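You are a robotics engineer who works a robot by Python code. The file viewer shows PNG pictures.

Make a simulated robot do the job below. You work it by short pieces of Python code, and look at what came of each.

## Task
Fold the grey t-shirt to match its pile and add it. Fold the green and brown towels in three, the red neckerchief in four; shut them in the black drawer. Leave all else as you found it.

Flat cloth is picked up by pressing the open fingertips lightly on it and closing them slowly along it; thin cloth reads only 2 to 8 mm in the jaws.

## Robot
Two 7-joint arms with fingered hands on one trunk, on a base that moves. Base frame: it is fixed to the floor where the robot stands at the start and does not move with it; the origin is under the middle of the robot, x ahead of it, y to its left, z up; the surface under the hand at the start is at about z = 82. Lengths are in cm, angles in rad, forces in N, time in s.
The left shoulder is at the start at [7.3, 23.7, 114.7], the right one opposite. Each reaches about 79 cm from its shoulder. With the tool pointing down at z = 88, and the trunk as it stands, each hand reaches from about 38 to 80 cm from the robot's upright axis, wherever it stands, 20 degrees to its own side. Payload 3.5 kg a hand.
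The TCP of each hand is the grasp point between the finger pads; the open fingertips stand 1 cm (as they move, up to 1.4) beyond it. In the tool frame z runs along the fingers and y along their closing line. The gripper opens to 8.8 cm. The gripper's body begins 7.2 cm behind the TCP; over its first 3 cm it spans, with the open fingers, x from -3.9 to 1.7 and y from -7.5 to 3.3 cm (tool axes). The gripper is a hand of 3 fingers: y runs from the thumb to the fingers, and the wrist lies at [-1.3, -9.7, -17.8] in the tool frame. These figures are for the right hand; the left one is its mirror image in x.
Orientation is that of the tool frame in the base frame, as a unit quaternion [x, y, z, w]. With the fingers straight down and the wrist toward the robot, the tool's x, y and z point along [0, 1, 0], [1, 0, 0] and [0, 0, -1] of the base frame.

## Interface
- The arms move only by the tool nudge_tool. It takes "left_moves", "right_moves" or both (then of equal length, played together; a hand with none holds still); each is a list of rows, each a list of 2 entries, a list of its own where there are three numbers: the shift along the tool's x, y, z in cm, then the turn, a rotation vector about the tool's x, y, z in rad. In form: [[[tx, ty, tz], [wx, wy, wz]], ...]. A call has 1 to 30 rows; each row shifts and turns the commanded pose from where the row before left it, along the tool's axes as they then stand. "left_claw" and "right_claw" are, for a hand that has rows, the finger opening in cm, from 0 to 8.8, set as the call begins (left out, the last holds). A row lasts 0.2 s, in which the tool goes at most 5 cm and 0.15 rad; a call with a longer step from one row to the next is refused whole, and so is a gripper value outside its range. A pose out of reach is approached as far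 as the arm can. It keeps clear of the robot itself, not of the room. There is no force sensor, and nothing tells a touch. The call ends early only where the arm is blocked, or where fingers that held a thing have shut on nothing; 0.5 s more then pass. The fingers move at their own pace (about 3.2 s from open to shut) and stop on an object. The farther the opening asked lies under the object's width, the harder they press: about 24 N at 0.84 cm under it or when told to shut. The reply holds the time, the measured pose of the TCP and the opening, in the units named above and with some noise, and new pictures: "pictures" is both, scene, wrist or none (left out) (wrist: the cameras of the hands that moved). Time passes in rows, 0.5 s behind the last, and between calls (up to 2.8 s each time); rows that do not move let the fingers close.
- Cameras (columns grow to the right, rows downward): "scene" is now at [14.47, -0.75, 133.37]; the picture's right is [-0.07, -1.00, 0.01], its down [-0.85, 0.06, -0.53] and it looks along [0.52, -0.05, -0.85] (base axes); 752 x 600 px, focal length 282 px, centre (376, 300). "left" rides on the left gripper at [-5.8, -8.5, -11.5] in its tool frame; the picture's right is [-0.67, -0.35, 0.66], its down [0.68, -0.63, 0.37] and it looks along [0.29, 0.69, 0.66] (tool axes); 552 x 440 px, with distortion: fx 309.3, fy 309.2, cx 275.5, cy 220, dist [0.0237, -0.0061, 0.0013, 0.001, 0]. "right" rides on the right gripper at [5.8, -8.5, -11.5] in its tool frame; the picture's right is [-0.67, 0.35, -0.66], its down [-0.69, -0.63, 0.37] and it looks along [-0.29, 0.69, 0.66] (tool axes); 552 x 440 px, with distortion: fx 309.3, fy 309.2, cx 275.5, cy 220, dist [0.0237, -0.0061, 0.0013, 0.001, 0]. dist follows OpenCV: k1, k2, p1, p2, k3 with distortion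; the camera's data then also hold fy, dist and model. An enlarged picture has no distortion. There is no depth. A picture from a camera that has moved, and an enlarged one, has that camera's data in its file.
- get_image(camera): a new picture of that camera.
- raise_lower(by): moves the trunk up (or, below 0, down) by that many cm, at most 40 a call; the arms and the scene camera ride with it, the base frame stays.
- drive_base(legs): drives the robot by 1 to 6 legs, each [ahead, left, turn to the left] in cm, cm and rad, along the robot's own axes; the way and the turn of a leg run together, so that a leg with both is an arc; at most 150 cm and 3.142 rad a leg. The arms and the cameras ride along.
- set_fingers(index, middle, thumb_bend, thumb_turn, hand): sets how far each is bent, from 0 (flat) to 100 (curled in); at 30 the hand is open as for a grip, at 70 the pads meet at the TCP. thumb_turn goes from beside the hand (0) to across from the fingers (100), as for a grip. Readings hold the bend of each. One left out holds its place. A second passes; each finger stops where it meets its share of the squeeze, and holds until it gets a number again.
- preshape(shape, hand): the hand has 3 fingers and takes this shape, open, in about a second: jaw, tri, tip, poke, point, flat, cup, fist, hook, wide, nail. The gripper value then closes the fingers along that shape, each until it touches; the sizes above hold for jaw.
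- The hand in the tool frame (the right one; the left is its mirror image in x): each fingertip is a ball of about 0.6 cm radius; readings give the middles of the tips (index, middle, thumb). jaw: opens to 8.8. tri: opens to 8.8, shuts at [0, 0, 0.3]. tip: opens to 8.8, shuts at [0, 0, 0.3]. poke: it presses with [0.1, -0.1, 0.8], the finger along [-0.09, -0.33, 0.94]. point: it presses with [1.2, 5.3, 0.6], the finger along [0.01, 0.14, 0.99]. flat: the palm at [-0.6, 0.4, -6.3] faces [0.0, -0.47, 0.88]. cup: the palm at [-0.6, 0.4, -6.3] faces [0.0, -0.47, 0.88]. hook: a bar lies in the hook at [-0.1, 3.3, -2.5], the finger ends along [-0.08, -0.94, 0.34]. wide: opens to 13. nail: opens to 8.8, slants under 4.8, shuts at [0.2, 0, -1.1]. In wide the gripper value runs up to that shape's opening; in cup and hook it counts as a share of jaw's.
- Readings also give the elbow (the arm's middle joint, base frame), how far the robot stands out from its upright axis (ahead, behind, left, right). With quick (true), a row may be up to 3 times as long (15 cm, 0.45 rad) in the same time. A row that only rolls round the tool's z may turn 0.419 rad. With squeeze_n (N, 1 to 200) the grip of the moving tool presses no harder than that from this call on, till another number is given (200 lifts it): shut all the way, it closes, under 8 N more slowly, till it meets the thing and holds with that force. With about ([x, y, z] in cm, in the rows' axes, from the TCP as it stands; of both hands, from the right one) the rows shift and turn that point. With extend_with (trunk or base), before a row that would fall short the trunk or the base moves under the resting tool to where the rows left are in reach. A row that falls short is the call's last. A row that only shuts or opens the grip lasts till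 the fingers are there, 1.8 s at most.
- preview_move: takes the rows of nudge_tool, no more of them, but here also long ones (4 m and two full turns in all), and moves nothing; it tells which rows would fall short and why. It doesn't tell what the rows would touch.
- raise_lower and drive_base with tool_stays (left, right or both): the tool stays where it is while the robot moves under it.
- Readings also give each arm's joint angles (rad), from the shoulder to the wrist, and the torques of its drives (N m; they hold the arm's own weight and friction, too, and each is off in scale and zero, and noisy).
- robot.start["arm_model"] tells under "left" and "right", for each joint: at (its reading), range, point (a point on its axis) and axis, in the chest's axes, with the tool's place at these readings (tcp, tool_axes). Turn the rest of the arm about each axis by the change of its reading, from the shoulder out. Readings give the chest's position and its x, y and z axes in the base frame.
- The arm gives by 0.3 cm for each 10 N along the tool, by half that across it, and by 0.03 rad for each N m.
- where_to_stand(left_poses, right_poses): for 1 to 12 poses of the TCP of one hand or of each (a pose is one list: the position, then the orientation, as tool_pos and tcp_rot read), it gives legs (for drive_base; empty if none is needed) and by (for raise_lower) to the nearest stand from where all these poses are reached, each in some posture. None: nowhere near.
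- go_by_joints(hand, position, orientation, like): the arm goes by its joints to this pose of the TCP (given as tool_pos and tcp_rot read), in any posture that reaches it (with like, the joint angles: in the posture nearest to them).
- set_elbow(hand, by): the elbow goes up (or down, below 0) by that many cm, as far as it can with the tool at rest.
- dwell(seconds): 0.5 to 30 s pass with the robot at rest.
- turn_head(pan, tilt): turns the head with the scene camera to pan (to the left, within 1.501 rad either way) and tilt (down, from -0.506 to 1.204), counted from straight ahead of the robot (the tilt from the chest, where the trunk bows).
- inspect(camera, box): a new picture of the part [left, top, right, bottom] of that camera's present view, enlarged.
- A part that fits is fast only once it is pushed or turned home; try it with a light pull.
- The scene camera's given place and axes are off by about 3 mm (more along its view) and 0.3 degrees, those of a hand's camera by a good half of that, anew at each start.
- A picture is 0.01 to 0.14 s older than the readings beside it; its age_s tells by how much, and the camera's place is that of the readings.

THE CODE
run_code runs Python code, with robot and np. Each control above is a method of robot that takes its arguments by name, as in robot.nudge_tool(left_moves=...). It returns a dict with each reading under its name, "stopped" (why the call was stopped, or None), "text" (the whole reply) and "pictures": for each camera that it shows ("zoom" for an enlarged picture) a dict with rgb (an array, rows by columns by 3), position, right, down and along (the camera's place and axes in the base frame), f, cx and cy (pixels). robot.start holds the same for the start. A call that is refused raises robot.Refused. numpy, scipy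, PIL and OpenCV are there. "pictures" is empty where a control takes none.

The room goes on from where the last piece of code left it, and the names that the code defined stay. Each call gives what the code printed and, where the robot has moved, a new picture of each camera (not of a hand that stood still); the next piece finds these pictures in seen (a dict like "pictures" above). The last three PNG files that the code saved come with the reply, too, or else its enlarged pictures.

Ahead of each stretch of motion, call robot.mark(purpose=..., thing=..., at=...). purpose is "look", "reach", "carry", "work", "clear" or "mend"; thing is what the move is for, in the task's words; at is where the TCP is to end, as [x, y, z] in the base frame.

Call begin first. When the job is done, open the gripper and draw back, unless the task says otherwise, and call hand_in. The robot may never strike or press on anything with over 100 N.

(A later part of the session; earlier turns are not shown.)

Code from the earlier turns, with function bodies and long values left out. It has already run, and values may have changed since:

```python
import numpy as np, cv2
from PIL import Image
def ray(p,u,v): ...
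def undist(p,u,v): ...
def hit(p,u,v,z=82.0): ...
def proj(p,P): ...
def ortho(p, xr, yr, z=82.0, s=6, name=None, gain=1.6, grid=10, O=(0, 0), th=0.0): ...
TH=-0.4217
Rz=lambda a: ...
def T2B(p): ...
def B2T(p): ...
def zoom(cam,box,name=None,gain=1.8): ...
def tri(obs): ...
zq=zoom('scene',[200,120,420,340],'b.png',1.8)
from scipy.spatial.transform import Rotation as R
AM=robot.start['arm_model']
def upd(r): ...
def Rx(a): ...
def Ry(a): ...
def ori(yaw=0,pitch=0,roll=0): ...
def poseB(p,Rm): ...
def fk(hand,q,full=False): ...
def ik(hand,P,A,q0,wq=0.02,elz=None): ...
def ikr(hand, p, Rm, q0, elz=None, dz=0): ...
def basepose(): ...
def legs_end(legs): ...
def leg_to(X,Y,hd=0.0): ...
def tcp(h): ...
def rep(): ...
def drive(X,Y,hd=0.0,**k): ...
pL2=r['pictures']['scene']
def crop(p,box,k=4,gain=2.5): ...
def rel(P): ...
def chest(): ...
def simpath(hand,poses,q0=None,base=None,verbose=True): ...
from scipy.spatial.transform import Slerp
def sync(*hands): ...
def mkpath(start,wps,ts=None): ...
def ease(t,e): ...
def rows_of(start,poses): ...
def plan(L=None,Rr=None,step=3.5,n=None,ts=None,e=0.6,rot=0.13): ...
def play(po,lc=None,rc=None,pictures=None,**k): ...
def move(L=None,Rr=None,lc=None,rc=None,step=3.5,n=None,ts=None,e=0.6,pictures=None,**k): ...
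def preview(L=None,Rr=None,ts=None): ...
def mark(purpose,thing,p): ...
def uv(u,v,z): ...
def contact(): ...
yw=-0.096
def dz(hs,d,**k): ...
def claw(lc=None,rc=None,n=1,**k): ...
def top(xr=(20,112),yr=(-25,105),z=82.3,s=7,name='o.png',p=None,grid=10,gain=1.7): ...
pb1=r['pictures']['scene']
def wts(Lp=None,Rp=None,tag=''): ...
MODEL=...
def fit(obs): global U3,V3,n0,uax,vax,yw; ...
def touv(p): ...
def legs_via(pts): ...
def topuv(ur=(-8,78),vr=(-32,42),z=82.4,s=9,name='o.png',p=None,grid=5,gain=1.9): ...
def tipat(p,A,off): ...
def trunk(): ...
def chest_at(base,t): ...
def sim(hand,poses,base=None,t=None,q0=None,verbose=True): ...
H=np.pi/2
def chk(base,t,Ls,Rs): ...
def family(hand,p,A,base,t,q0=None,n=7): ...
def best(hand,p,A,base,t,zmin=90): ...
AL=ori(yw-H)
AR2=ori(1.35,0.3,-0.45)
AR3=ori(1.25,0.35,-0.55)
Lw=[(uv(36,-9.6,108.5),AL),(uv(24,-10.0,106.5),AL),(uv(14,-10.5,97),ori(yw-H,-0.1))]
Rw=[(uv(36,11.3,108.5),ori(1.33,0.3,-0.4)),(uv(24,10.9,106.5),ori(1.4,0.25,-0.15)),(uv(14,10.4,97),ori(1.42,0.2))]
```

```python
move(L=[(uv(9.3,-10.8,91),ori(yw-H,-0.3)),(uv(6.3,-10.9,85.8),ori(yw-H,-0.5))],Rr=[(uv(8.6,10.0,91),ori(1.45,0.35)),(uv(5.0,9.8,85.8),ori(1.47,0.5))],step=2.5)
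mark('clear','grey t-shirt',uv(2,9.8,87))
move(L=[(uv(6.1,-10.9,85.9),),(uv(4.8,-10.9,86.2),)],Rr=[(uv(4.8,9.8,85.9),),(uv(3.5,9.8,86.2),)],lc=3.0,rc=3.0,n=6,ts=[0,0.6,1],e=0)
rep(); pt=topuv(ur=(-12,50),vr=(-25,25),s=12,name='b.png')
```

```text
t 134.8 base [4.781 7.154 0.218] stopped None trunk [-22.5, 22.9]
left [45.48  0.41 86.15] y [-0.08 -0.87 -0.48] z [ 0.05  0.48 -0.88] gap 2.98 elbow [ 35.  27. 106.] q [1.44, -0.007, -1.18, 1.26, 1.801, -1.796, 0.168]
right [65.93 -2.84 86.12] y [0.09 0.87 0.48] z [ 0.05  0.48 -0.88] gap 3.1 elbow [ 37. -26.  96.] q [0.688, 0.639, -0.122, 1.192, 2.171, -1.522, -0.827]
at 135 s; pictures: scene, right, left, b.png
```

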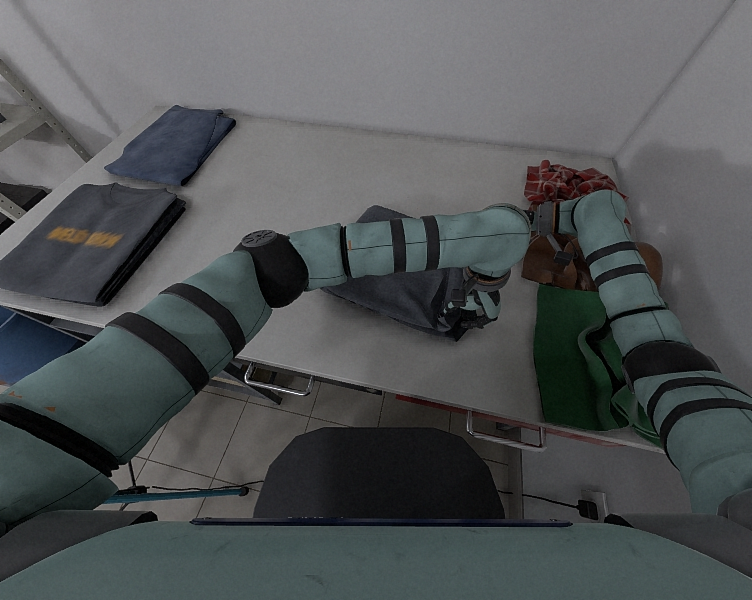

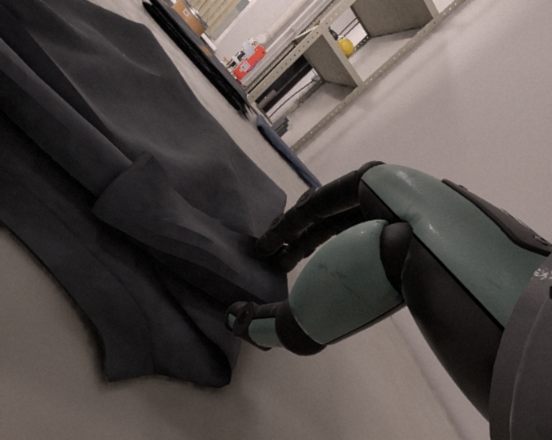

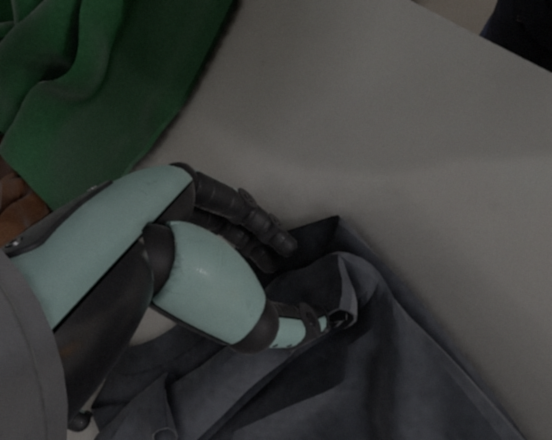

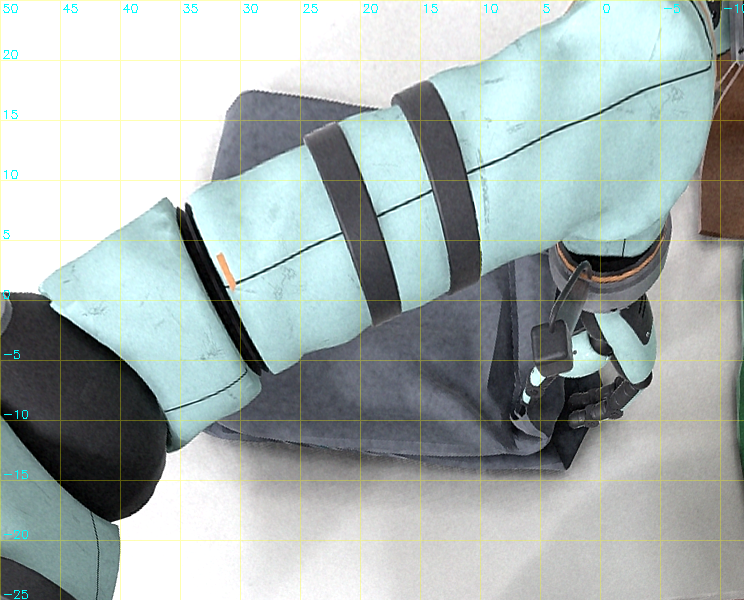

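```python
move(L=[(uv(2,-10.9,86.0),ori(yw-H,-0.1)),(uv(-3,-10.9,86.0),ori(yw-H,0.05)),(uv(-3,-10.9,91),ori(yw-H,0))],
     Rr=[(uv(0.7,9.8,86.0),ori(1.47,0.1)),(uv(-4,9.8,86.2),ori(1.47,-0.05)),(uv(-4,9.8,92),ori(1.47,0))],step=2.2)
mark('reach','grey t-shirt',uv(36,-10,92))
move(L=[(uv(20,-12,96),ori(-0.8,0)),(uv(45,-12,95),ori(0.2,0))],Rr=[(uv(-1,9.8,96),),(uv(3,9.8,97),)],step=4.5)
rep(); pt=topuv(ur=(-12,50),vr=(-25,25),s=12,name='b.png'); za=zoom('scene',[290,180,520,360],'a.png',2.5)
```

```text
t 143.5 base [4.781 7.154 0.218] stopped None trunk [-22.5, 22.9]
left [48.19 40.51 95.01] y [ 0.98  0.2  -0.  ] z [-0. -0. -1.] gap 2.98 elbow [ 17.  59. 110.] q [0.951, 1.239, -0.747, 2.162, 1.375, -1.625, 1.576]
right [65.86 -3.38 96.92] y [ 0.1   0.99 -0.  ] z [-0. -0. -1.] gap 3.1 elbow [ 43. -28. 106.] q [1.037, 0.885, -0.44, 1.379, 2.114, -1.766, -0.204]
at 143 s; pictures: scene, right, left, b.png, a.png
```

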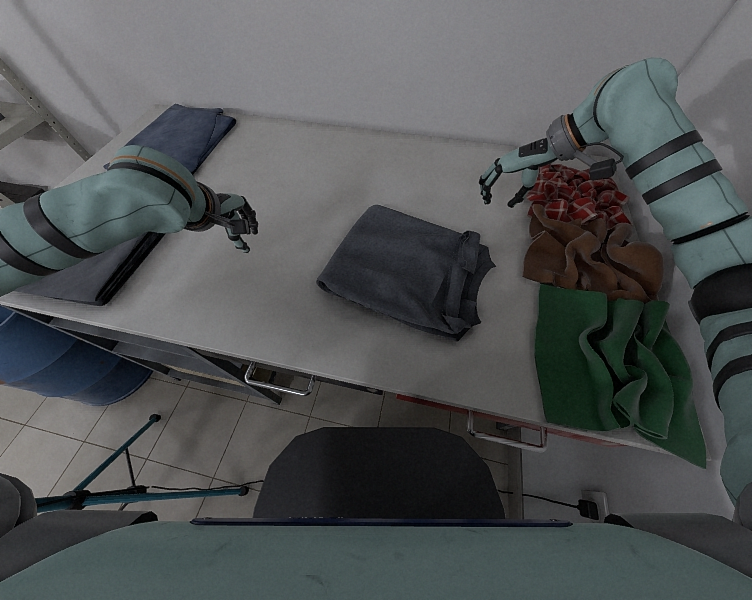

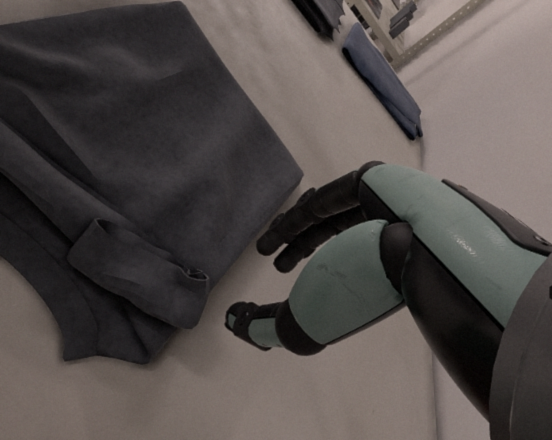

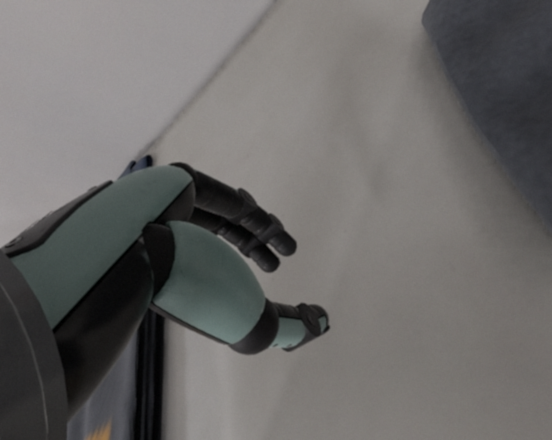

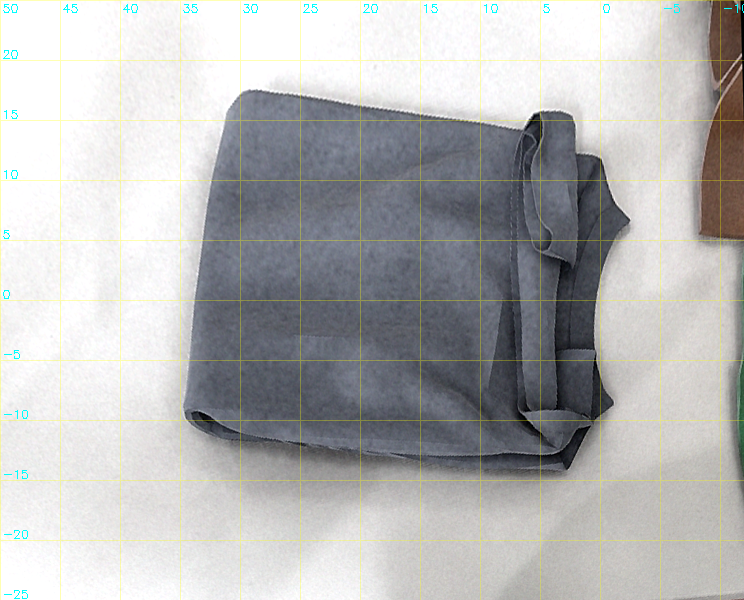

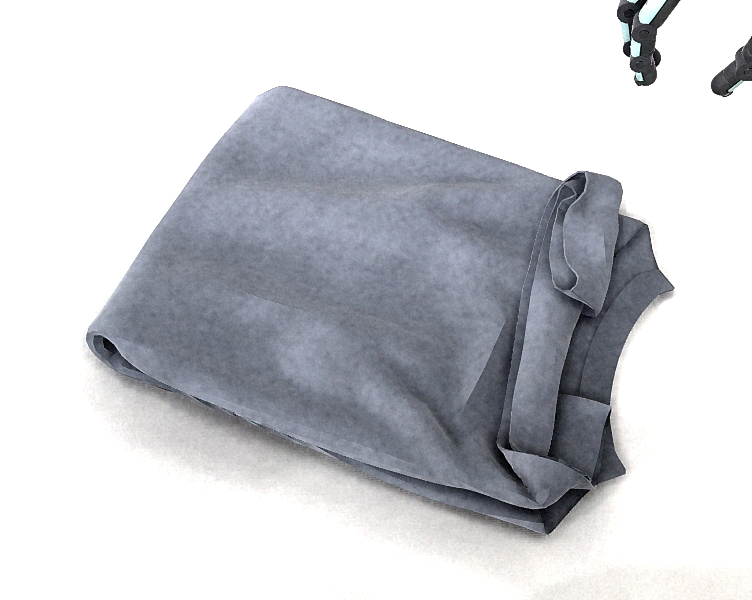

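```python
Image.fromarray(crop(pb1,(290,160,470,300),k=4,gain=2.5)).save('a.png')
Image.fromarray(crop(pL2,(70,230,290,410),k=4,gain=2.5)).save('b.png')
import glob,os
print(sorted(os.listdir('.'))[-12:])
```

```text
['.mark', '.new', '.shown', 'a.png', 'b.png', 'c.png', 'now.json', 'o.png', 'o2.png', 'o3.png', 'pics', 'printed.txt']
at 143 s; pictures: a.png, b.png
```

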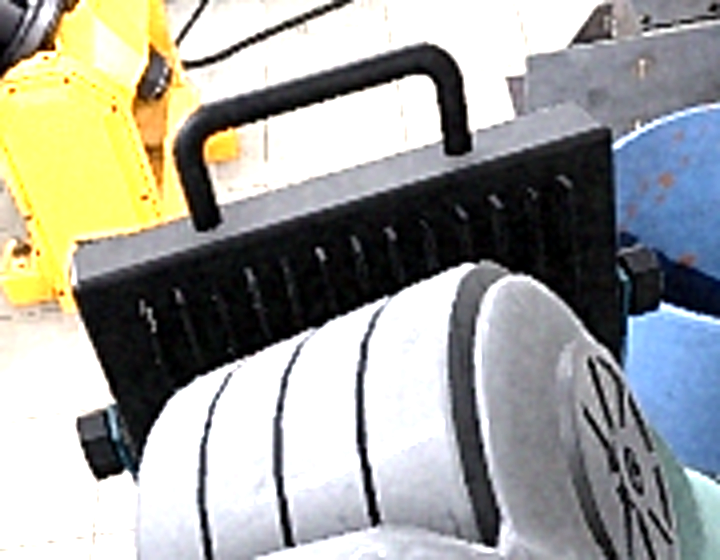

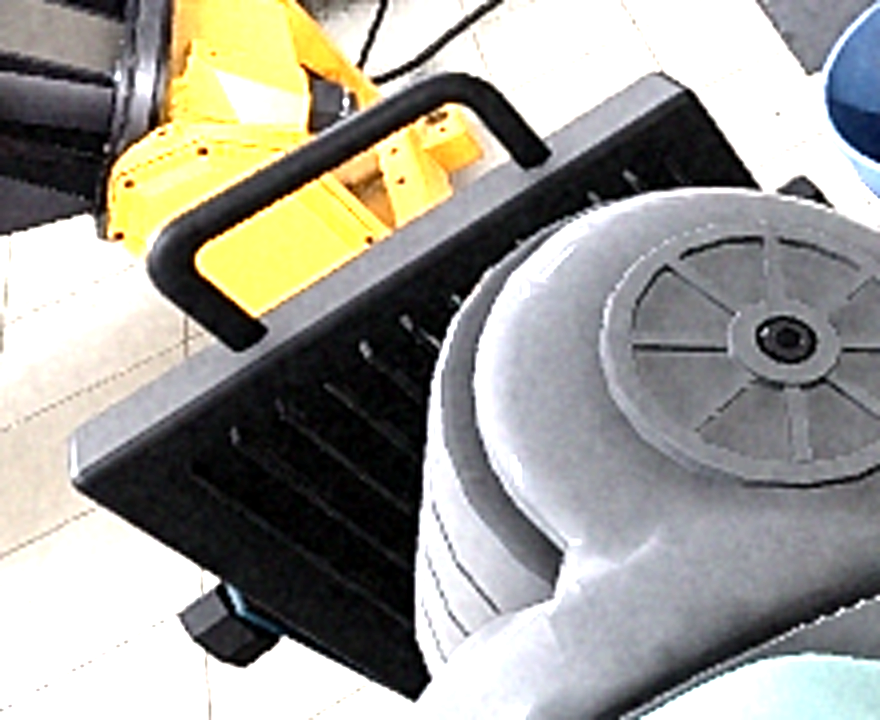

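```python
c1=lambda x,y:(pb1,290+x/4,160+y/4); c2=lambda x,y:(pL2,70+x/4,230+y/4)
for nm,o in dict(TR=[c1(610,130),c2(688,92),(zq,398,80)],TL=[c1(76,285),c2(75,485),(zq,141,160)],knobR=[c1(645,278),(zq,437,163)],knobL=[c1(100,442),c2(222,625),(zq,170,254)],BL=[c2(417,700),(zq,236,333)]).items():
    print(nm,B2T(tri(o)).round(1))
for z in (84,86): print('BR',B2T(hit(zq,452,258,z)).round(1),'bracket',B2T(hit(zq,460,276,z-2)).round(1))
LA=np.array([5.,91.,0]); LD=np.array([25,6.,0]); LD/=np.linalg.norm(LD)
def lampdist(p):
    d=np.array(p)-LA; a=d@LD; b=d@np.array([-LD[1],LD[0],0])
    return np.linalg.norm([max(a-4,-30-a,0),max(-5-b,b-4,0),max(p[2]-110,80-p[2],0)])
def armclear(hand,q,base,t):
    C,c=chest_at(base,t); P,A,pp=fk(hand,q,True); pp=pp@C.T+c
    ch=[pp[1],pp[3],pp[5],pp[5]+(pp[5]-pp[6])*0.8]
    return min(lampdist(ch[i]+(ch[i+1]-ch[i])*s) for i in range(3) for s in np.linspace(0,1,8))
for base,t in [((6.5,33,0.5),0),((6.5,33,0.5),-5),((6.5,30,0.4),-5)]:
    print(base,t)
    for yaw,pit,roll in [(0,0.6,0),(0.4,0.6,0),(0.7,0.6,0),(0.3,0.6,0.35),(0.4,0.35,0)]:
        f=[x for x in family('left',[35,93,88],ori(yaw,pit,roll),base,t,n=9) if x[1]<0.3]
        print('  L',yaw,pit,roll,[(round(armclear('left',x[0],base,t)),round(x[2],1),tuple(x[3].round(0).astype(int).tolist())) for x in f[:5]])
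```

```text
TR [  4.9  91.5 103.8]
TL [-19.8  86.1 103.9]
knobR [ 6.9 91.1 95.2]
knobL [-21.8  85.9  94.6]
BL [-20.2  85.3  84.3]
BR [ 5.6 90.3 84. ] bracket [ 6.  89.4 82. ]
BR [ 5.7 87.1 86. ] bracket [ 6.1 86.4 84. ]
(6.5, 33, 0.5) 0
  L 0 0.6 0 [(3, np.float64(0.7), (4, 71, 87)), (0, np.float64(0.9), (-5, 77, 91)), (0, np.float64(0.9), (-8, 80, 96)), (0, np.float64(0.8), (-9, 83, 100)), (0, np.float64(0.3), (-9, 84, 105))]
  L 0.4 0.6 0 [(4, np.float64(0.6), (-3, 70, 87)), (3, np.float64(0.6), (-8, 76, 92)), (2, np.float64(0.6), (-10, 80, 96)), (0, np.float64(0.6), (-10, 82, 101)), (0, np.float64(0.6), (-10, 84, 105))]
  L 0.7 0.6 0 [(9, np.float64(0.5), (-4, 70, 87)), (7, np.float64(0.5), (-7, 76, 92)), (3, np.float64(0.5), (-8, 80, 96)), (0, np.float64(0.5), (-8, 83, 100)), (0, np.float64(0.5), (-7, 85, 105))]
  L 0.3 0.6 0.35 [(8, np.float64(0.5), (-4, 70, 87)), (6, np.float64(0.5), (-8, 76, 92)), (3, np.float64(0.5), (-9, 80, 96)), (0, np.float64(0.5), (-9, 83, 100)), (0, np.float64(0.5), (-8, 85, 105))]
  L 0.4 0.35 0 [(7, np.float64(0.6), (6, 69, 86)), (4, np.float64(0.6), (-4, 77, 91)), (2, np.float64(0.6), (-7, 80, 96)), (0, np.float64(0.6), (-8, 83, 100)), (0, np.float64(0.6), (-8, 85, 105))]
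(6.5, 33, 0.5) -5
  L 0 0.6 0 [(3, np.float64(0.7), (5, 73, 82)), (0, np.float64(0.7), (-2, 77, 85)), (0, np.float64(0.7), (-7, 80, 90)), (0, np.float64(0.7), (-9, 83, 95)), (0, np.float64(0.7), (-10, 84, 99))]
  L 0.4 0.6 0 [(4, np.float64(0.4), (5, 69, 80)), (3, np.float64(0.4), (-6, 77, 86)), (2, np.float64(0.5), (-9, 80, 90)), (0, np.float64(0.5), (-10, 82, 95)), (0, np.float64(0.5), (-11, 84, 99))]
  L 0.7 0.6 0 [(10, np.float64(0.3), (1, 70, 80)), (7, np.float64(0.3), (-5, 77, 85)), (2, np.float64(0.3), (-7, 80, 90)), (0, np.float64(0.3), (-8, 83, 94)), (0, np.float64(0.3), (-8, 85, 99))]
  L 0.3 0.6 0.35 [(9, np.float64(0.3), (0, 70, 80)), (6, np.float64(0.4), (-6, 77, 86)), (2, np.float64(0.4), (-8, 80, 90)), (0, np.float64(0.4), (-9, 83, 95)), (0, np.float64(0.4), (-9, 85, 99))]
  L 0.4 0.35 0 [(7, np.float64(0.5), (8, 72, 82)), (4, np.float64(0.5), (1, 77, 84)), (2, np.float64(0.5), (-5, 81, 89)), (0, np.float64(0.5), (-7, 83, 94)), (0, np.float64(0.5), (-8, 85, 99))]
(6.5, 30, 0.4) -5
  L 0 0.6 0 [(3, np.float64(0.8), (6, 72, 83)), (1, np.float64(0.8), (0, 75, 85)), (0, np.float64(0.8), (-6, 78, 91)), (0, np.float64(0.8), (-8, 80, 96)), (0, np.float64(0.5), (-9, 82, 100))]
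  L 0.4 0.6 0 [(4, np.float64(0.5), (6, 67, 80)), (4, np.float64(0.5), (-5, 74, 86)), (3, np.float64(0.5), (-8, 77, 91)), (2, np.float64(0.5), (-10, 79, 96)), (1, np.float64(0.5), (-10, 81, 101))]
  L 0.7 0.6 0 [(10, np.float64(0.4), (1, 68, 81)), (8, np.float64(0.4), (-5, 74, 86)), (5, np.float64(0.4), (-7, 77, 91)), (3, np.float64(0.4), (-8, 80, 96)), (1, np.float64(0.4), (-8, 82, 100))]
  L 0.3 0.6 0.35 [(9, np.float64(0.4), (1, 68, 81)), (7, np.float64(0.4), (-6, 74, 86)), (5, np.float64(0.4), (-8, 77, 91)), (3, np.float64(0.4), (-9, 80, 96)), (1, np.float64(0.4), (-9, 81, 100))]
  L 0.4 0.35 0 [(7, np.float64(0.5), (8, 71, 82)), (5, np.float64(0.5), (1, 75, 85)), (3, np.float64(0.5), (-4, 78, 90)), (2, np.float64(0.6), (-6, 81, 95)), (1, np.float64(0.6), (-7, 82, 100))]
at 143 s; pictures: none, as the robot has not moved
```

```python
for base,t in [((6.5,33,0.55),0),((6.5,33,0.7),0),((6.5,33,0.7),-5),((6.5,32,0.85),-3)]:
    print(base,t)
    for yaw,pit,roll in [(0,0.15,0),(0.35,0.15,0),(0.35,0,0)]:
        f=[x for x in family('left',[35,93.5,88],ori(yaw,pit,roll),base,t,n=9) if x[1]<0.3]
        print('  L',yaw,pit,roll,[(round(armclear('left',x[0],base,t)),float(round(x[2],1)),tuple(x[3].round(0).astype(int).tolist())) for x in f[:5]])
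    for yaw,pit in [(0.05,0.15),(0.4,0.15),(0.6,0.15)]:
        print('  R',yaw,pit,best('right',[36,75.5,88],ori(yaw,pit),base,t))
    print('  far L',best('left',[66,95,122],ori(0.4,0.9),base,t),' R',best('right',[67,77,122],ori(0.6,0.9),base,t))
```

```text
(6.5, 33, 0.55) 0
  L 0 0.15 0 [(6, 0.8, (8, 74, 90)), (6, 0.8, (8, 74, 90)), (1, 0.9, (0, 80, 95)), (0, 0.9, (-3, 83, 99)), (0, 0.9, (-4, 85, 104))]
  L 0.35 0.15 0 [(8, 0.7, (8, 71, 89)), (6, 0.8, (4, 75, 90)), (2, 0.8, (-2, 80, 95)), (0, 0.8, (-4, 83, 99)), (0, 0.8, (-5, 85, 104))]
  L 0.35 0 0 [(9, 0.7, (10, 73, 90)), (9, 0.7, (10, 73, 90)), (3, 0.9, (2, 80, 94)), (0, 0.9, (-1, 83, 99)), (0, 0.8, (-3, 85, 104))]
  R 0.05 0.15 (np.float64(0.02), array([ 1.81, -0.38, -1.57,  0.67,  1.61, -1.94,  2.62]), array([ 31.,  47., 111.]))
  R 0.4 0.15 (np.float64(0.22), array([ 1.84, -0.18, -1.65,  1.06,  1.46, -1.71,  2.45]), array([ 37.,  45., 114.]))
  R 0.6 0.15 (np.float64(0.32), array([ 1.79, -0.08, -1.62,  1.21,  1.31, -1.6 ,  2.3 ]), array([ 40.,  44., 114.]))
  far L None  R None
(6.5, 33, 0.7) 0
  L 0 0.15 0 [(6, 0.7, (7, 74, 92)), (6, 0.7, (7, 74, 92)), (3, 0.9, (3, 77, 94)), (0, 1.1, (-2, 82, 98)), (0, 1.1, (-4, 84, 103))]
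  L 0.35 0.15 0 [(8, 0.6, (7, 71, 90)), (8, 0.6, (7, 71, 90)), (3, 0.9, (-1, 78, 94)), (1, 0.9, (-4, 82, 98)), (0, 0.9, (-5, 84, 103))]
  L 0.35 0 0 [(9, 0.6, (9, 72, 92)), (9, 0.6, (9, 72, 92)), (5, 0.9, (4, 76, 93)), (2, 1.0, (0, 81, 98)), (0, 1.0, (-2, 84, 103))]
  R 0.05 0.15 (np.float64(0.15), array([ 1.83, -0.15, -1.68,  0.96,  1.79, -2.02,  2.85]), array([ 36.,  49., 114.]))
  R 0.4 0.15 (np.float64(0.4), array([ 1.52,  0.  , -1.34,  1.27,  1.28, -2.12,  2.57]), array([ 41.,  46., 107.]))
  R 0.6 0.15 (np.float64(0.51), array([ 1.72,  0.11, -1.59,  1.39,  1.32, -1.75,  2.45]), array([ 43.,  46., 113.]))
  far L None  R None
(6.5, 33, 0.7) -5
  L 0 0.15 0 [(6, 0.7, (9, 76, 87)), (6, 0.7, (9, 76, 87)), (6, 0.7, (9, 76, 87)), (0, 0.9, (1, 82, 91)), (0, 0.9, (-3, 85, 96))]
  L 0.35 0.15 0 [(8, 0.7, (9, 74, 86)), (8, 0.7, (9, 74, 86)), (6, 0.8, (6, 76, 86)), (1, 0.8, (-1, 82, 91)), (0, 0.8, (-4, 85, 96))]
  L 0.35 0 0 [(9, 0.6, (11, 75, 87)), (9, 0.6, (11, 75, 87)), (9, 0.6, (11, 75, 87)), (3, 0.9, (3, 81, 91)), (0, 0.9, (0, 84, 95))]
  R 0.05 0.15 (np.float64(0.02), array([ 2.03, -0.04, -1.64,  1.14,  1.98, -2.14,  2.98]), array([ 38.,  50., 113.]))
  R 0.4 0.15 (np.float64(0.32), array([ 1.5 , -0.01, -1.08,  1.41,  1.37, -2.54,  2.68]), array([ 42.,  47., 100.]))
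  R 0.6 0.15 (np.float64(0.51), array([ 1.68,  0.15, -1.31,  1.53,  1.38, -2.14,  2.49]), array([ 46.,  46., 105.]))
  far L None  R None
(6.5, 32, 0.85) -3
  L 0 0.15 0 [(6, 0.6, (7, 74, 92)), (6, 0.6, (7, 74, 92)), (6, 0.6, (7, 74, 92)), (3, 0.8, (4, 76, 93)), (0, 1.1, (-1, 81, 97))]
  L 0.35 0.15 0 [(8, 0.6, (7, 71, 90)), (8, 0.6, (7, 71, 90)), (8, 0.6, (7, 71, 90)), (4, 1.0, (0, 78, 93)), (1, 1.0, (-3, 81, 98))]
  L 0.35 0 0 [(9, 0.6, (9, 72, 92)), (9, 0.6, (9, 72, 92)), (9, 0.6, (9, 72, 92)), (6, 0.8, (5, 76, 93)), (2, 1.1, (0, 80, 97))]
  R 0.05 0.15 (np.float64(0.02), array([ 1.11, -0.34, -0.5 ,  1.21,  0.67, -2.84,  2.66]), array([31., 48., 94.]))
  R 0.4 0.15 (np.float64(0.24), array([ 1.04, -0.17, -0.66,  1.47,  0.67, -2.58,  2.24]), array([35., 46., 92.]))
  R 0.6 0.15 (np.float64(0.47), array([ 1.44,  0.25, -1.19,  1.6 ,  1.29, -2.3 ,  2.53]), array([ 46.,  47., 102.]))
  far L None  R (np.float64(1.09), array([ 1.67,  0.76, -0.87,  1.42,  0.58, -1.54,  1.6 ]), array([ 56.,  39., 115.]))
at 143 s; pictures: none, as the robot has not moved
```

```python
fs=sorted(os.listdir('pics')); print(len(fs),[f for f in fs if 'left' in f][-12:])
im=Image.open('pics/'+[f for f in fs if 'left' in f][-1]); print(im.info)
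```

```text
478 ['236_left.json', '236_left.png', '242_left.json', '242_left.png', '248_left.json', '248_left.png', '253_left.json', '253_left.png', '258_left.json', '258_left.png', '264_left.json', '264_left.png']
{}
at 143 s; pictures: none, as the robot has not moved
```

```python
import json
def load(n):
    d=json.load(open(f'pics/{n}.json')); d={k:(np.array(v) if isinstance(v,list) else v) for k,v in d.items()}
    d['rgb']=np.array(Image.open(f'pics/{n}.png').convert('RGB')); return d
pa=load('242_left'); pb=load('248_left'); print({k:v for k,v in pb.items() if k!='rgb'})
def side(p,base,yrel,s=10):
    xs=np.arange(-10,35,1/s); zs=np.arange(105,55,-1/s); XX,ZZ=np.meshgrid(xs,zs)
    P=np.stack([XX,np.full_like(XX,yrel),ZZ],-1)@Rz(base[2]).T+[base[0],base[1],0]; P=P@Rz(TH).T
    q=proj(p,P).astype(np.float32); im=np.clip(cv2.remap(p['rgb'],q[...,0],q[...,1],cv2.INTER_LINEAR)*3.0,0,255).astype(np.uint8)
    for x in range(-10,35,5): cv2.line(im,((x+10)*s,0),((x+10)*s,len(zs)),(255,255,0),1); cv2.putText(im,str(x),((x+10)*s+2,12),0,0.4,(255,0,0),1)
    for z in range(60,105,5): cv2.line(im,(0,(105-z)*s),(len(xs),(105-z)*s),(255,255,0),1); cv2.putText(im,str(z),(2,(105-z)*s-2),0,0.4,(255,0,0),1)
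    return im
b=(4.781,7.154,0.218)
Image.fromarray(np.hstack([side(pa,b,-11),side(pb,b,-11)])).save('a.png')
Image.fromarray(np.hstack([crop(pa,(330,0,552,230),3,3.5),crop(pb,(330,0,552,230),3,3.5)])).save('b.png')
```

```text
{'position': array([ 61.43,  27.77, 119.48]), 'right': array([-0.413 ,  0.6341, -0.6537]), 'down': array([ 0.9055,  0.2091, -0.3693]), 'along': array([-0.0974, -0.7445, -0.6605]), 'f': 309.3, 'cx': 275.5, 'cy': 220.0, 'fy': 309.2, 'dist': array([ 0.0237, -0.0061,  0.0013,  0.001 ,  0.    ]), 'model': 'radial', 'age_s': 0.099}
at 143 s; pictures: a.png, b.png
```

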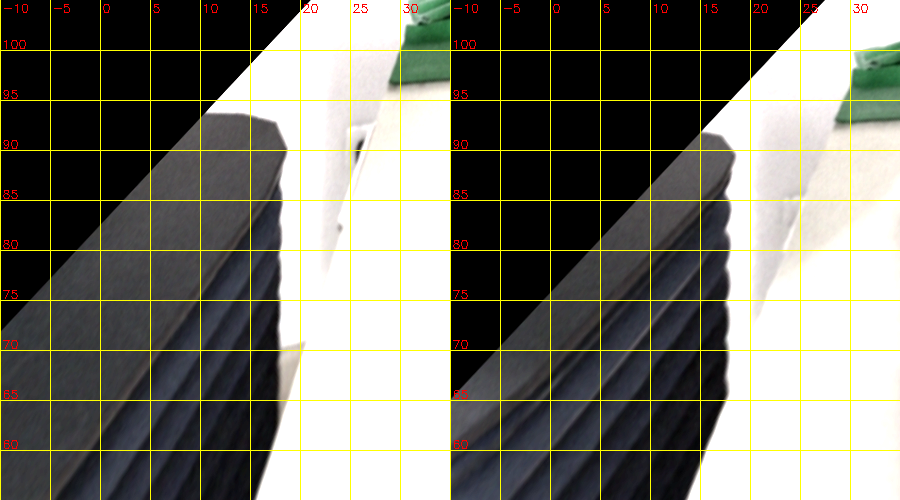

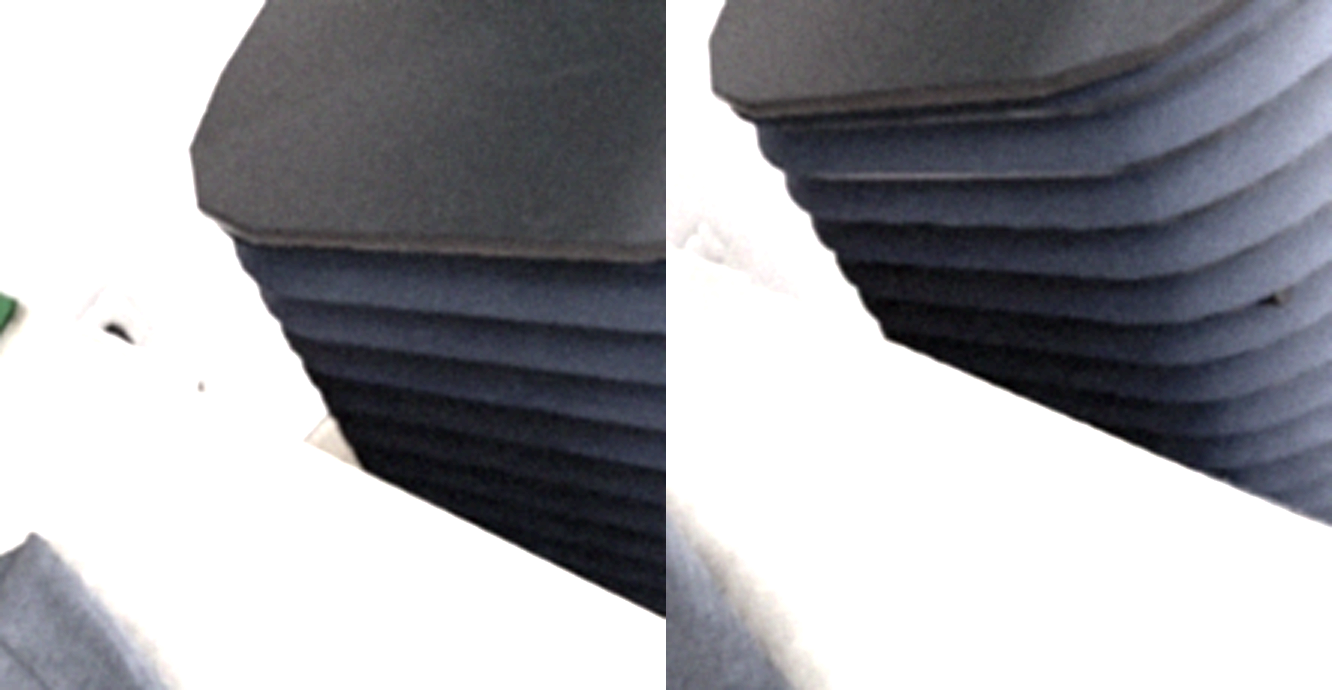

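```python
def simel(hand,poses,base,t,q,elz=None,show=True,sub=3):
    C,c=chest_at(base,t); lo,hi=np.array(AM[hand]['range']).T; q=np.array(q); res=[]
    prev=poses[0]
    for p,A in poses:
        s=Slerp([0,1],R.from_matrix([prev[1],A]))
        for x in np.linspace(0,1,sub+1)[1:]:
            pp_=np.array(prev[0])*(1-x)+np.array(p)*x
            if elz is not None: q,e,ea,pp=ik(hand,C.T@(pp_-c),C.T@s(x).as_matrix(),q,elz=elz)
            q,e,ea,pp=ik(hand,C.T@(pp_-c),C.T@s(x).as_matrix(),q)
        prev=(p,A)
        if show: print(hand[0],np.round(p,0),'q',q.round(2),'err',round(e,1),round(ea,2),'marg',round(np.minimum(q-lo,hi-q).min(),2),'elbow',(C@pp[3]+c).round(0),'lamp',round(armclear(hand,q,base,t)) if hand=='left' else '')
    return q
D=(6.5,34,0.6)
Lp=[([58,94,124],ori(0.4,0.8)),([65,94.5,121],ori(0.45,0.95)),([56,94.3,112],ori(0.4,0.75)),([46,94,101],ori(0.3,0.5)),([35,93.5,88.5],ori(0.25,0.2))]
Rp=[([59,76,124],ori(0.6,0.8)),([66,76.5,121],ori(0.65,0.95)),([57,76.3,112],ori(0.6,0.75)),([47,76,101],ori(0.5,0.5)),([36,75.5,88.5],ori(0.45,0.2))]
for t in (0,-3):
    simel('left',Lp,D,t,[1.6,0.9,-1.5,1.1,1.9,-0.6,0.6],elz=12)
    simel('right',Rp,D,t,[1.7,0.5,-1.0,1.2,0.7,-1.6,1.6])
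```

```text
l [ 58  94 124] q [ 1.72  1.   -1.12  1.2   1.01 -0.64  0.96] err 0.0 0.0 marg 1.17 elbow [ 12.  85. 122.] lamp 12
l [ 65.  94. 121.] q [ 1.79  0.76 -1.42  0.87  0.39 -0.39  1.57] err 0.0 0.0 marg 0.84 elbow [ 18.  81. 121.] lamp 15
l [ 56.  94. 112.] q [ 1.75  1.1  -1.58  1.39  0.48 -0.48  1.67] err 0.0 0.0 marg 0.99 elbow [  9.  86. 122.] lamp 12
l [ 46  94 101] q [ 1.76  1.32 -1.85  1.65  0.46 -0.3   1.64] err 0.0 0.0 marg 0.72 elbow [  3.  87. 123.] lamp 9
l [35. 94. 88.] q [ 1.81  1.37 -2.23  1.74  0.19 -0.15  1.83] err 0.0 0.0 marg 0.33 elbow [  1.  87. 123.] lamp 4
r [ 59  76 124] q [ 1.79  0.4  -0.94  1.32  0.71 -1.63  1.67] err 0.0 0.0 marg 0.8 elbow [ 50.  38. 120.] lamp 
r [ 66.  76. 121.] q [ 1.71  0.48 -1.07  1.24  0.41 -1.25  1.69] err 0.0 0.0 marg 0.89 elbow [ 52.  35. 118.] lamp 
r [ 57.  76. 112.] q [ 1.58  0.34 -1.02  1.43  0.57 -1.69  1.82] err 0.0 0.0 marg 0.74 elbow [ 50.  37. 112.] lamp 
r [ 47  76 101] q [ 1.4   0.06 -0.97  1.42  0.68 -2.09  2.03] err 0.0 0.0 marg 0.46 elbow [ 44.  41. 105.] lamp 
r [36. 76. 88.] q [ 1.22 -0.21 -1.01  1.25  0.74 -2.18  2.2 ] err 0.0 0.0 marg 0.19 elbow [ 36.  43. 100.] lamp 
l [ 58  94 124] q [ 1.69  0.97 -0.86  1.21  1.07 -0.82  0.83] err 0.0 0.0 marg 1.18 elbow [ 14.  85. 117.] lamp 8
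l [ 65.  94. 121.] q [ 1.76  0.79 -1.09  0.94  0.59 -0.51  1.16] err 0.0 0.0 marg 0.91 elbow [ 19.  82. 117.] lamp 12
l [ 56.  94. 112.] q [ 1.71  1.15 -1.35  1.45  0.72 -0.58  1.37] err 0.0 0.0 marg 1.07 elbow [  9.  87. 118.] lamp 8
l [ 46  94 101] q [ 1.72  1.41 -1.63  1.72  0.86 -0.4   1.24] err 0.0 0.0 marg 0.79 elbow [  2.  88. 119.] lamp 7
l [35. 94. 88.] q [ 1.8   1.52 -2.03  1.84  0.99 -0.26  1.01] err 0.0 0.0 marg 0.53 elbow [ -2.  88. 119.] lamp 2
r [ 59  76 124] q [ 1.88  0.41 -0.89  1.32  0.77 -1.69  1.64] err 0.0 0.0 marg 0.82 elbow [ 50.  39. 118.] lamp 
r [ 66.  76. 121.] q [ 1.79  0.51 -1.01  1.27  0.48 -1.3   1.63] err 0.0 0.0 marg 0.91 elbow [ 53.  36. 116.] lamp 
r [ 57.  76. 112.] q [ 1.66  0.36 -0.96  1.48  0.65 -1.78  1.8 ] err 0.0 0.0 marg 0.76 elbow [ 51.  38. 110.] lamp 
r [ 47  76 101] q [ 1.47  0.06 -0.91  1.48  0.76 -2.22  2.05] err 0.0 0.0 marg 0.46 elbow [ 45.  42. 103.] lamp 
r [36. 76. 88.] q [ 1.26 -0.22 -0.94  1.34  0.81 -2.36  2.24] err 0.0 0.0 marg 0.19 elbow [37. 44. 96.] lamp
at 143 s; pictures: none, as the robot has not moved
```

```python
def lampdist(p):
    d=np.array(p)-LA; a=d@LD; b=d@np.array([-LD[1],LD[0],0])
    box=lambda a0,a1,b0,b1,z0,z1: np.linalg.norm([max(a-a1,a0-a,0),max(b0-b,b-b1,0),max(p[2]-z1,z0-p[2],0)])
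    return min(box(-26,0.5,-3,4,80,104.5),box(-30,3.5,-2.5,2.5,92.5,97.5),box(-20,-5,0,3,100,111))
for t in (0,3,6):
  for pit,yaw in ((0.2,0.25),(0.0,0.3)):
    Lq=Lp[:-1]+[([35,93.5,88.5],ori(yaw,pit))]
    for elz in (10,16):
        q=simel('left',Lq[:-1],D,t,[1.6,0.9,-1.5,1.1,1.9,-0.6,0.6],elz=elz,show=False); print(t,pit,elz,end=' ')
        simel('left',Lq[-2:-1]+Lq[-1:],D,t,q,elz=elz,show=False); simel('left',Lq[-1:],D,t,simel('left',Lq[-2:],D,t,q,elz=elz,show=False),elz=elz)
print('far at t=3,6')
for t in (3,6):
    simel('left',Lp[1:2],D,t,[1.7,0.8,-1.4,0.9,0.4,-0.4,1.5]); simel('right',[Rp[1],Rp[3],Rp[4]],D,t,[1.7,0.5,-1.0,1.2,0.4,-1.2,1.7])
```

```text
0 0.2 10 l [35. 94. 88.] q [ 1.66  1.42 -2.02  1.75  0.7  -0.2   1.26] err 0.0 0.0 marg 0.54 elbow [ -1.  88. 121.] lamp 8
0 0.2 16 l [35. 94. 88.] q [ 2.    1.25 -2.54  1.73 -0.72 -0.22  2.91] err 0.0 0.0 marg 0.02 elbow [  4.  86. 126.] lamp 12
0 0.0 10 l [35. 94. 88.] q [ 1.66  1.36 -1.91  1.67  1.53 -0.47  0.65] err 0.0 0.0 marg 0.65 elbow [  1.  88. 121.] lamp 9
0 0.0 16 l [35. 94. 88.] q [ 2.03  1.19 -2.5   1.65  1.59 -0.13  0.67] err 0.0 0.0 marg 0.06 elbow [  6.  85. 126.] lamp 15
3 0.2 10 l [35. 94. 88.] q [ 1.72  1.24 -2.29  1.63 -0.51 -0.17  2.58] err 0.0 0.0 marg 0.28 elbow [  3.  86. 125.] lamp 11
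3 0.2 16 l [35. 94. 88.] q [ 1.81  1.18 -2.44  1.63 -0.79 -0.24  2.98] err 0.0 0.0 marg 0.02 elbow [  5.  86. 126.] lamp 12
3 0.0 10 l [35. 94. 88.] q [ 1.71  1.21 -2.18  1.56  1.52 -0.25  0.66] err 0.0 0.0 marg 0.39 elbow [  4.  86. 125.] lamp 13
3 0.0 16 l [35. 94. 88.] q [ 1.91  1.06 -2.55  1.55 -0.73  0.    2.98] err 0.0 0.0 marg 0.02 elbow [  8.  84. 128.] lamp 16
6 0.2 10 l [35. 94. 88.] q [ 1.6   1.12 -2.3   1.51 -0.84 -0.22  2.98] err 0.0 0.0 marg 0.02 elbow [  4.  86. 126.] lamp 12
6 0.2 16 l [35. 94. 88.] q [ 1.6   1.12 -2.3   1.51 -0.84 -0.22  2.98] err 0.0 0.0 marg 0.02 elbow [  4.  86. 126.] lamp 12
6 0.0 10 l [35. 94. 88.] q [ 1.77  0.96 -2.55  1.43  1.48  0.07  0.78] err 0.0 0.0 marg 0.02 elbow [  9.  83. 129.] lamp 17
6 0.0 16 l [35. 94. 88.] q [ 1.72  1.01 -2.44  1.43 -0.71  0.01  2.93] err 0.0 0.0 marg 0.07 elbow [  8.  84. 128.] lamp 16
far at t=3,6
l [ 65.  94. 121.] q [ 1.66  0.67 -1.3   0.77  0.25 -0.33  1.55] err 0.0 0.0 marg 0.73 elbow [ 19.  79. 122.] lamp 23
r [ 66.  76. 121.] q [ 1.62  0.44 -1.09  1.18  0.31 -1.18  1.72] err 0.0 0.0 marg 0.84 elbow [ 50.  35. 119.] lamp 
r [ 47  76 101] q [ 1.31  0.03 -0.99  1.34  0.56 -1.96  1.98] err 0.0 0.0 marg 0.43 elbow [ 42.  40. 107.] lamp 
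r [36. 76. 88.] q [ 1.14 -0.23 -1.04  1.14  0.61 -2.01  2.12] err 0.0 0.0 marg 0.17 elbow [ 35.  42. 102.] lamp 
l [ 65.  94. 121.] q [ 1.55  0.56 -1.19  0.6   0.07 -0.23  1.56] err 0.0 0.0 marg 0.57 elbow [ 19.  77. 123.] lamp 25
r [ 66.  76. 121.] q [ 1.55  0.39 -1.13  1.1   0.23 -1.11  1.78] err 0.0 0.0 marg 0.79 elbow [ 49.  35. 121.] lamp 
r [ 47  76 101] q [ 1.24  0.   -1.05  1.24  0.48 -1.83  1.97] err 0.0 0.0 marg 0.4 elbow [ 41.  39. 110.] lamp 
r [36. 76. 88.] q [ 1.1  -0.26 -1.09  0.99  0.54 -1.83  2.08] err 0.0 0.0 marg 0.14 elbow [ 33.  41. 106.] lamp
at 143 s; pictures: none, as the robot has not moved
```

```python
obs={k:uv(a,b,0)[:2] for k,(a,b) in dict(neckN=(-1,-8.8),neckF=(-2.4,6.7),sN=(2.7,-14.2),sF=(0.1,12),eN=(15,-13.2)).items()}
MODEL.update(sN=(3.1,-13.4),sF=(2.9,13.0),eN=(15.4,-13.5))
fit(obs)
pr=seen['right']; ps=robot.get_image(camera='scene')['pictures']['scene']
P=B2T(tri([(pr,304,175),(ps,372,207)])); print('far corner',P.round(1),touv(P)); P=B2T(tri([(pr,181,2),(ps,317,281)])); print('near',P.round(1),touv(P))
pt=topuv(ur=(-8,42),vr=(-22,22),s=14,z=84,name='b.png')
Cst=(6,2,0.62)
Lk=[(uv(32.5,-9,83.5),ori(1.15,-0.25,-0.2)),(uv(31,-9,95),ori(1.1,0,-0.1)),(uv(31,-9,110),ori(1.0,0.3,0)),(uv(31,-9,124),ori(0.9,0.6,0)),([55,42,124],ori(0.6,0.75)),(np.array(Lp[0][0])-[0.5,32,0],Lp[0][1])]
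Rk=[(uv(32.5,9,83.5),ori(1.38,-0.3)),(uv(31,9,95),ori(1.35,0)),(uv(31,9,110),ori(1.3,0.3)),(uv(31,9,124),ori(1.2,0.6)),([67,29,124],ori(0.9,0.75)),(np.array(Rp[0][0])-[0.5,32,0],Rp[0][1])]
for elz in (None,5):
    simel('left',Lk,Cst,3,[1.3,0.2,-1.4,1.4,1.4,-1.9,2.5],elz=elz)
simel('right',Rk,Cst,3,[1.1,0.6,-0.9,1.0,1.7,-1.3,0])
```

```text
n0 [54.56 -6.76] ang 0.186 res [ 0.   0.1 -0.1  0.1  0.  -0.   0.1 -0.   0.  -0.1]
far corner [73.2 23.  84.5] (np.float64(32.7), np.float64(12.8))
near [48.  28.9 85.6] (np.float64(33.8), np.float64(-13.1))
l [52. 27. 84.] q [ 1.3   0.24 -1.3   1.28  1.28 -1.67  2.48] err 0.0 0.0 marg 0.53 elbow [ 21.  39. 107.] lamp 51
l [51. 25. 95.] q [ 1.56  0.24 -1.32  1.45  1.53 -2.09  2.72] err 0.0 0.0 marg 0.29 elbow [ 24.  38. 115.] lamp 54
l [ 51.  25. 110.] q [ 1.91  0.28 -1.35  1.52  1.81 -2.39  2.79] err 0.0 0.0 marg 0.21 elbow [ 25.  36. 126.] lamp 59
l [ 51.  25. 124.] q [ 2.11  0.36 -1.28  1.57  1.76 -2.5   2.69] err 0.0 0.0 marg 0.31 elbow [ 23.  36. 132.] lamp 61
l [ 55  42 124] q [ 1.84  0.8  -1.29  1.71  0.95 -1.55  1.92] err 0.0 0.0 marg 0.81 elbow [ 15.  48. 128.] lamp 47
l [ 58.  62. 124.] q [ 1.78  0.95 -1.44  1.13  0.88 -0.45  1.18] err 0.0 0.0 marg 1.1 elbow [ 11.  51. 127.] lamp 43
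l [52. 27. 84.] q [ 1.75  0.21 -1.95  1.28  1.62 -1.12  2.55] err 0.0 0.0 marg 0.46 elbow [ 25.  37. 119.] lamp 57
l [51. 25. 95.] q [ 1.7   0.26 -1.5   1.45  1.6  -1.91  2.72] err 0.0 0.0 marg 0.28 elbow [ 25.  38. 119.] lamp 55
l [ 51.  25. 110.] q [ 1.68  0.19 -1.08  1.51  1.82 -2.82  2.94] err 0.0 0.0 marg 0.04 elbow [ 26.  36. 119.] lamp 57
l [ 51.  25. 124.] q [ 1.93  0.28 -1.06  1.57  1.78 -2.84  2.8 ] err 0.0 0.0 marg 0.02 elbow [ 25.  36. 127.] lamp 60
l [ 55  42 124] q [ 1.53  0.63 -0.83  1.69  0.8  -1.73  1.65] err 0.0 0.0 marg 0.82 elbow [ 17.  48. 119.] lamp 44
l [ 58.  62. 124.] q [ 1.47  0.8  -0.75  1.12  0.91 -0.72  0.74] err 0.0 0.0 marg 1.09 elbow [ 13.  51. 119.] lamp 40
r [69. 24. 84.] q [ 1.25  0.47 -0.9   0.59  1.69 -1.32 -0.15] err 0.0 0.0 marg 0.55 elbow [ 51.  -1. 109.] lamp 
r [69. 22. 95.] q [ 1.12  0.84 -0.78  1.25  1.72 -1.25  0.1 ] err 0.0 0.0 marg 1.15 elbow [ 54. -12. 110.] lamp 
r [ 69.  22. 110.] q [ 1.17  1.01 -0.61  1.48  1.76 -1.17  0.23] err 0.0 0.0 marg 1.04 elbow [ 55. -17. 114.] lamp 
r [ 69.  22. 124.] q [ 1.25  1.09 -0.49  1.57  1.65 -1.06  0.39] err 0.0 0.0 marg 0.94 elbow [ 55. -18. 118.] lamp 
r [ 67  29 124] q [ 1.28  0.85 -0.53  1.71  0.92 -1.21  1.04] err 0.0 0.0 marg 0.8 elbow [ 55. -11. 115.] lamp 
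r [ 58.  44. 124.] q [ 1.55  0.28 -0.72  1.32  0.46 -1.61  1.51] err 0.0 0.0 marg 0.68 elbow [ 47.   7. 117.] lamp
at 143 s; pictures: b.png
```

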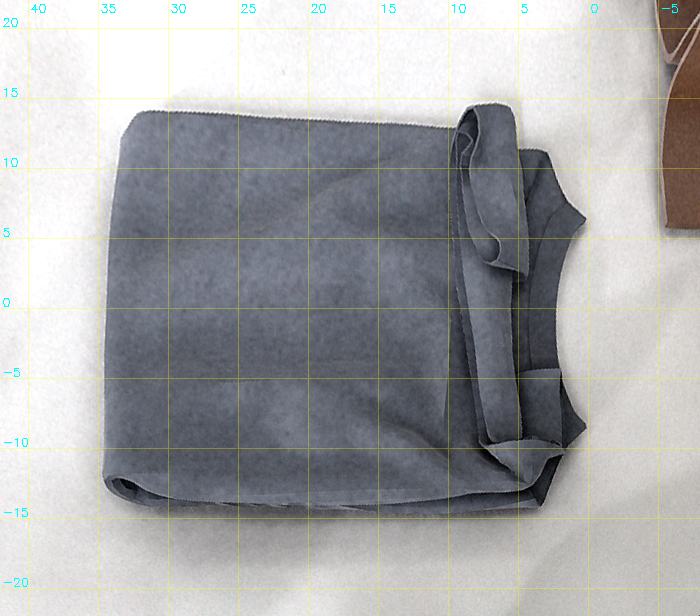

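```python
Cst=(6,3.5,0.62)
AL=ori(1.2,-0.6,-0.15); AR=ori(1.38,-0.6,-0.25)
FLo=(0.2,2.32,0.3); FRo=(-0.2,2.32,0.3)
gL=tipat(uv(34.5,-9.3,82.75),AL,FLo); gR=tipat(uv(33.8,8.7,82.8),AR,FRo); print(gL,gR,touv(gL),touv(gR))
simel('left',[(gL,AL)],Cst,3,[1.6,0.2,-1.8,1.3,1.6,-1.4,2.5]); simel('right',[(gR,AR)],Cst,3,[1.2,0.5,-0.9,0.7,1.7,-1.3,0])
mark('reach','grey t-shirt',gR)
r=drive(*Cst,tool_stays='left'); sync(); rep()
if not r['stopped']:
    upd(robot.raise_lower(by=2.5)); sync(); rep()
    preview(L=[(gL-AL[:,2]*4+[0,0,1],AL),(gL,)],Rr=[(gR-AR[:,2]*4+[0,0,1],AR),(gR,)])
```

```text
[51.32363415 27.19753656 84.32945826] [68.76720013 23.15107752 84.30903566] (np.float64(32.8), np.float64(-9.5)) (np.float64(32.0), np.float64(8.4))
l [51. 27. 84.] q [ 1.52  0.27 -1.56  1.1   1.86 -1.34  2.21] err 0.0 0.0 marg 0.68 elbow [ 23.  41. 113.] lamp 51
r [69. 23. 84.] q [ 1.32  0.42 -1.08  0.63  1.55 -1.53  0.02] err 0.0 0.0 marg 0.59 elbow [ 50.   3. 110.] lamp 
t 147.2 base [6.265 3.26  0.625] stopped None trunk [-22.5, 22.9]
left [48.26 40.5  94.96] y [ 0.98  0.2  -0.  ] z [-0.  0. -1.] gap 2.98 elbow [ 13.  52. 107.] q [1.23, 0.724, -0.892, 1.754, 1.34, -1.58, 1.216]
right [66.3  17.61 96.93] y [-0.3   0.95 -0.  ] z [-0. -0. -1.] gap 3.1 elbow [ 55. -14. 106.] q [1.037, 0.887, -0.44, 1.381, 2.114, -1.766, -0.202]
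t 148.2 base [6.26  3.269 0.623] stopped None trunk [-25.0, 20.4]
left [48.34 40.54 97.35] y [ 0.98  0.2  -0.01] z [-0.01  0.   -1.  ] gap 2.98 elbow [ 12.  51. 111.] q [1.241, 0.726, -0.944, 1.71, 1.342, -1.515, 1.194]
right [66.34 17.68 99.32] y [-0.3   0.95 -0.  ] z [-0.01 -0.   -1.  ] gap 3.1 elbow [ 54. -14. 111.] q [1.077, 0.922, -0.576, 1.326, 2.155, -1.663, -0.279]
every row is in reach
left fingertips at the last pose, as now bent (base frame): [[59.4, 4.7, 83.1], [58.3, 5.6, 82.9], [56.4, 2.5, 85.4]]
right fingertips at the last pose, as now bent (base frame): [[72.7, -5.5, 83.0], [73.9, -6.1, 83.2], [71.2, -8.5, 85.5]]
at 148 s; pictures: scene, right, left
```

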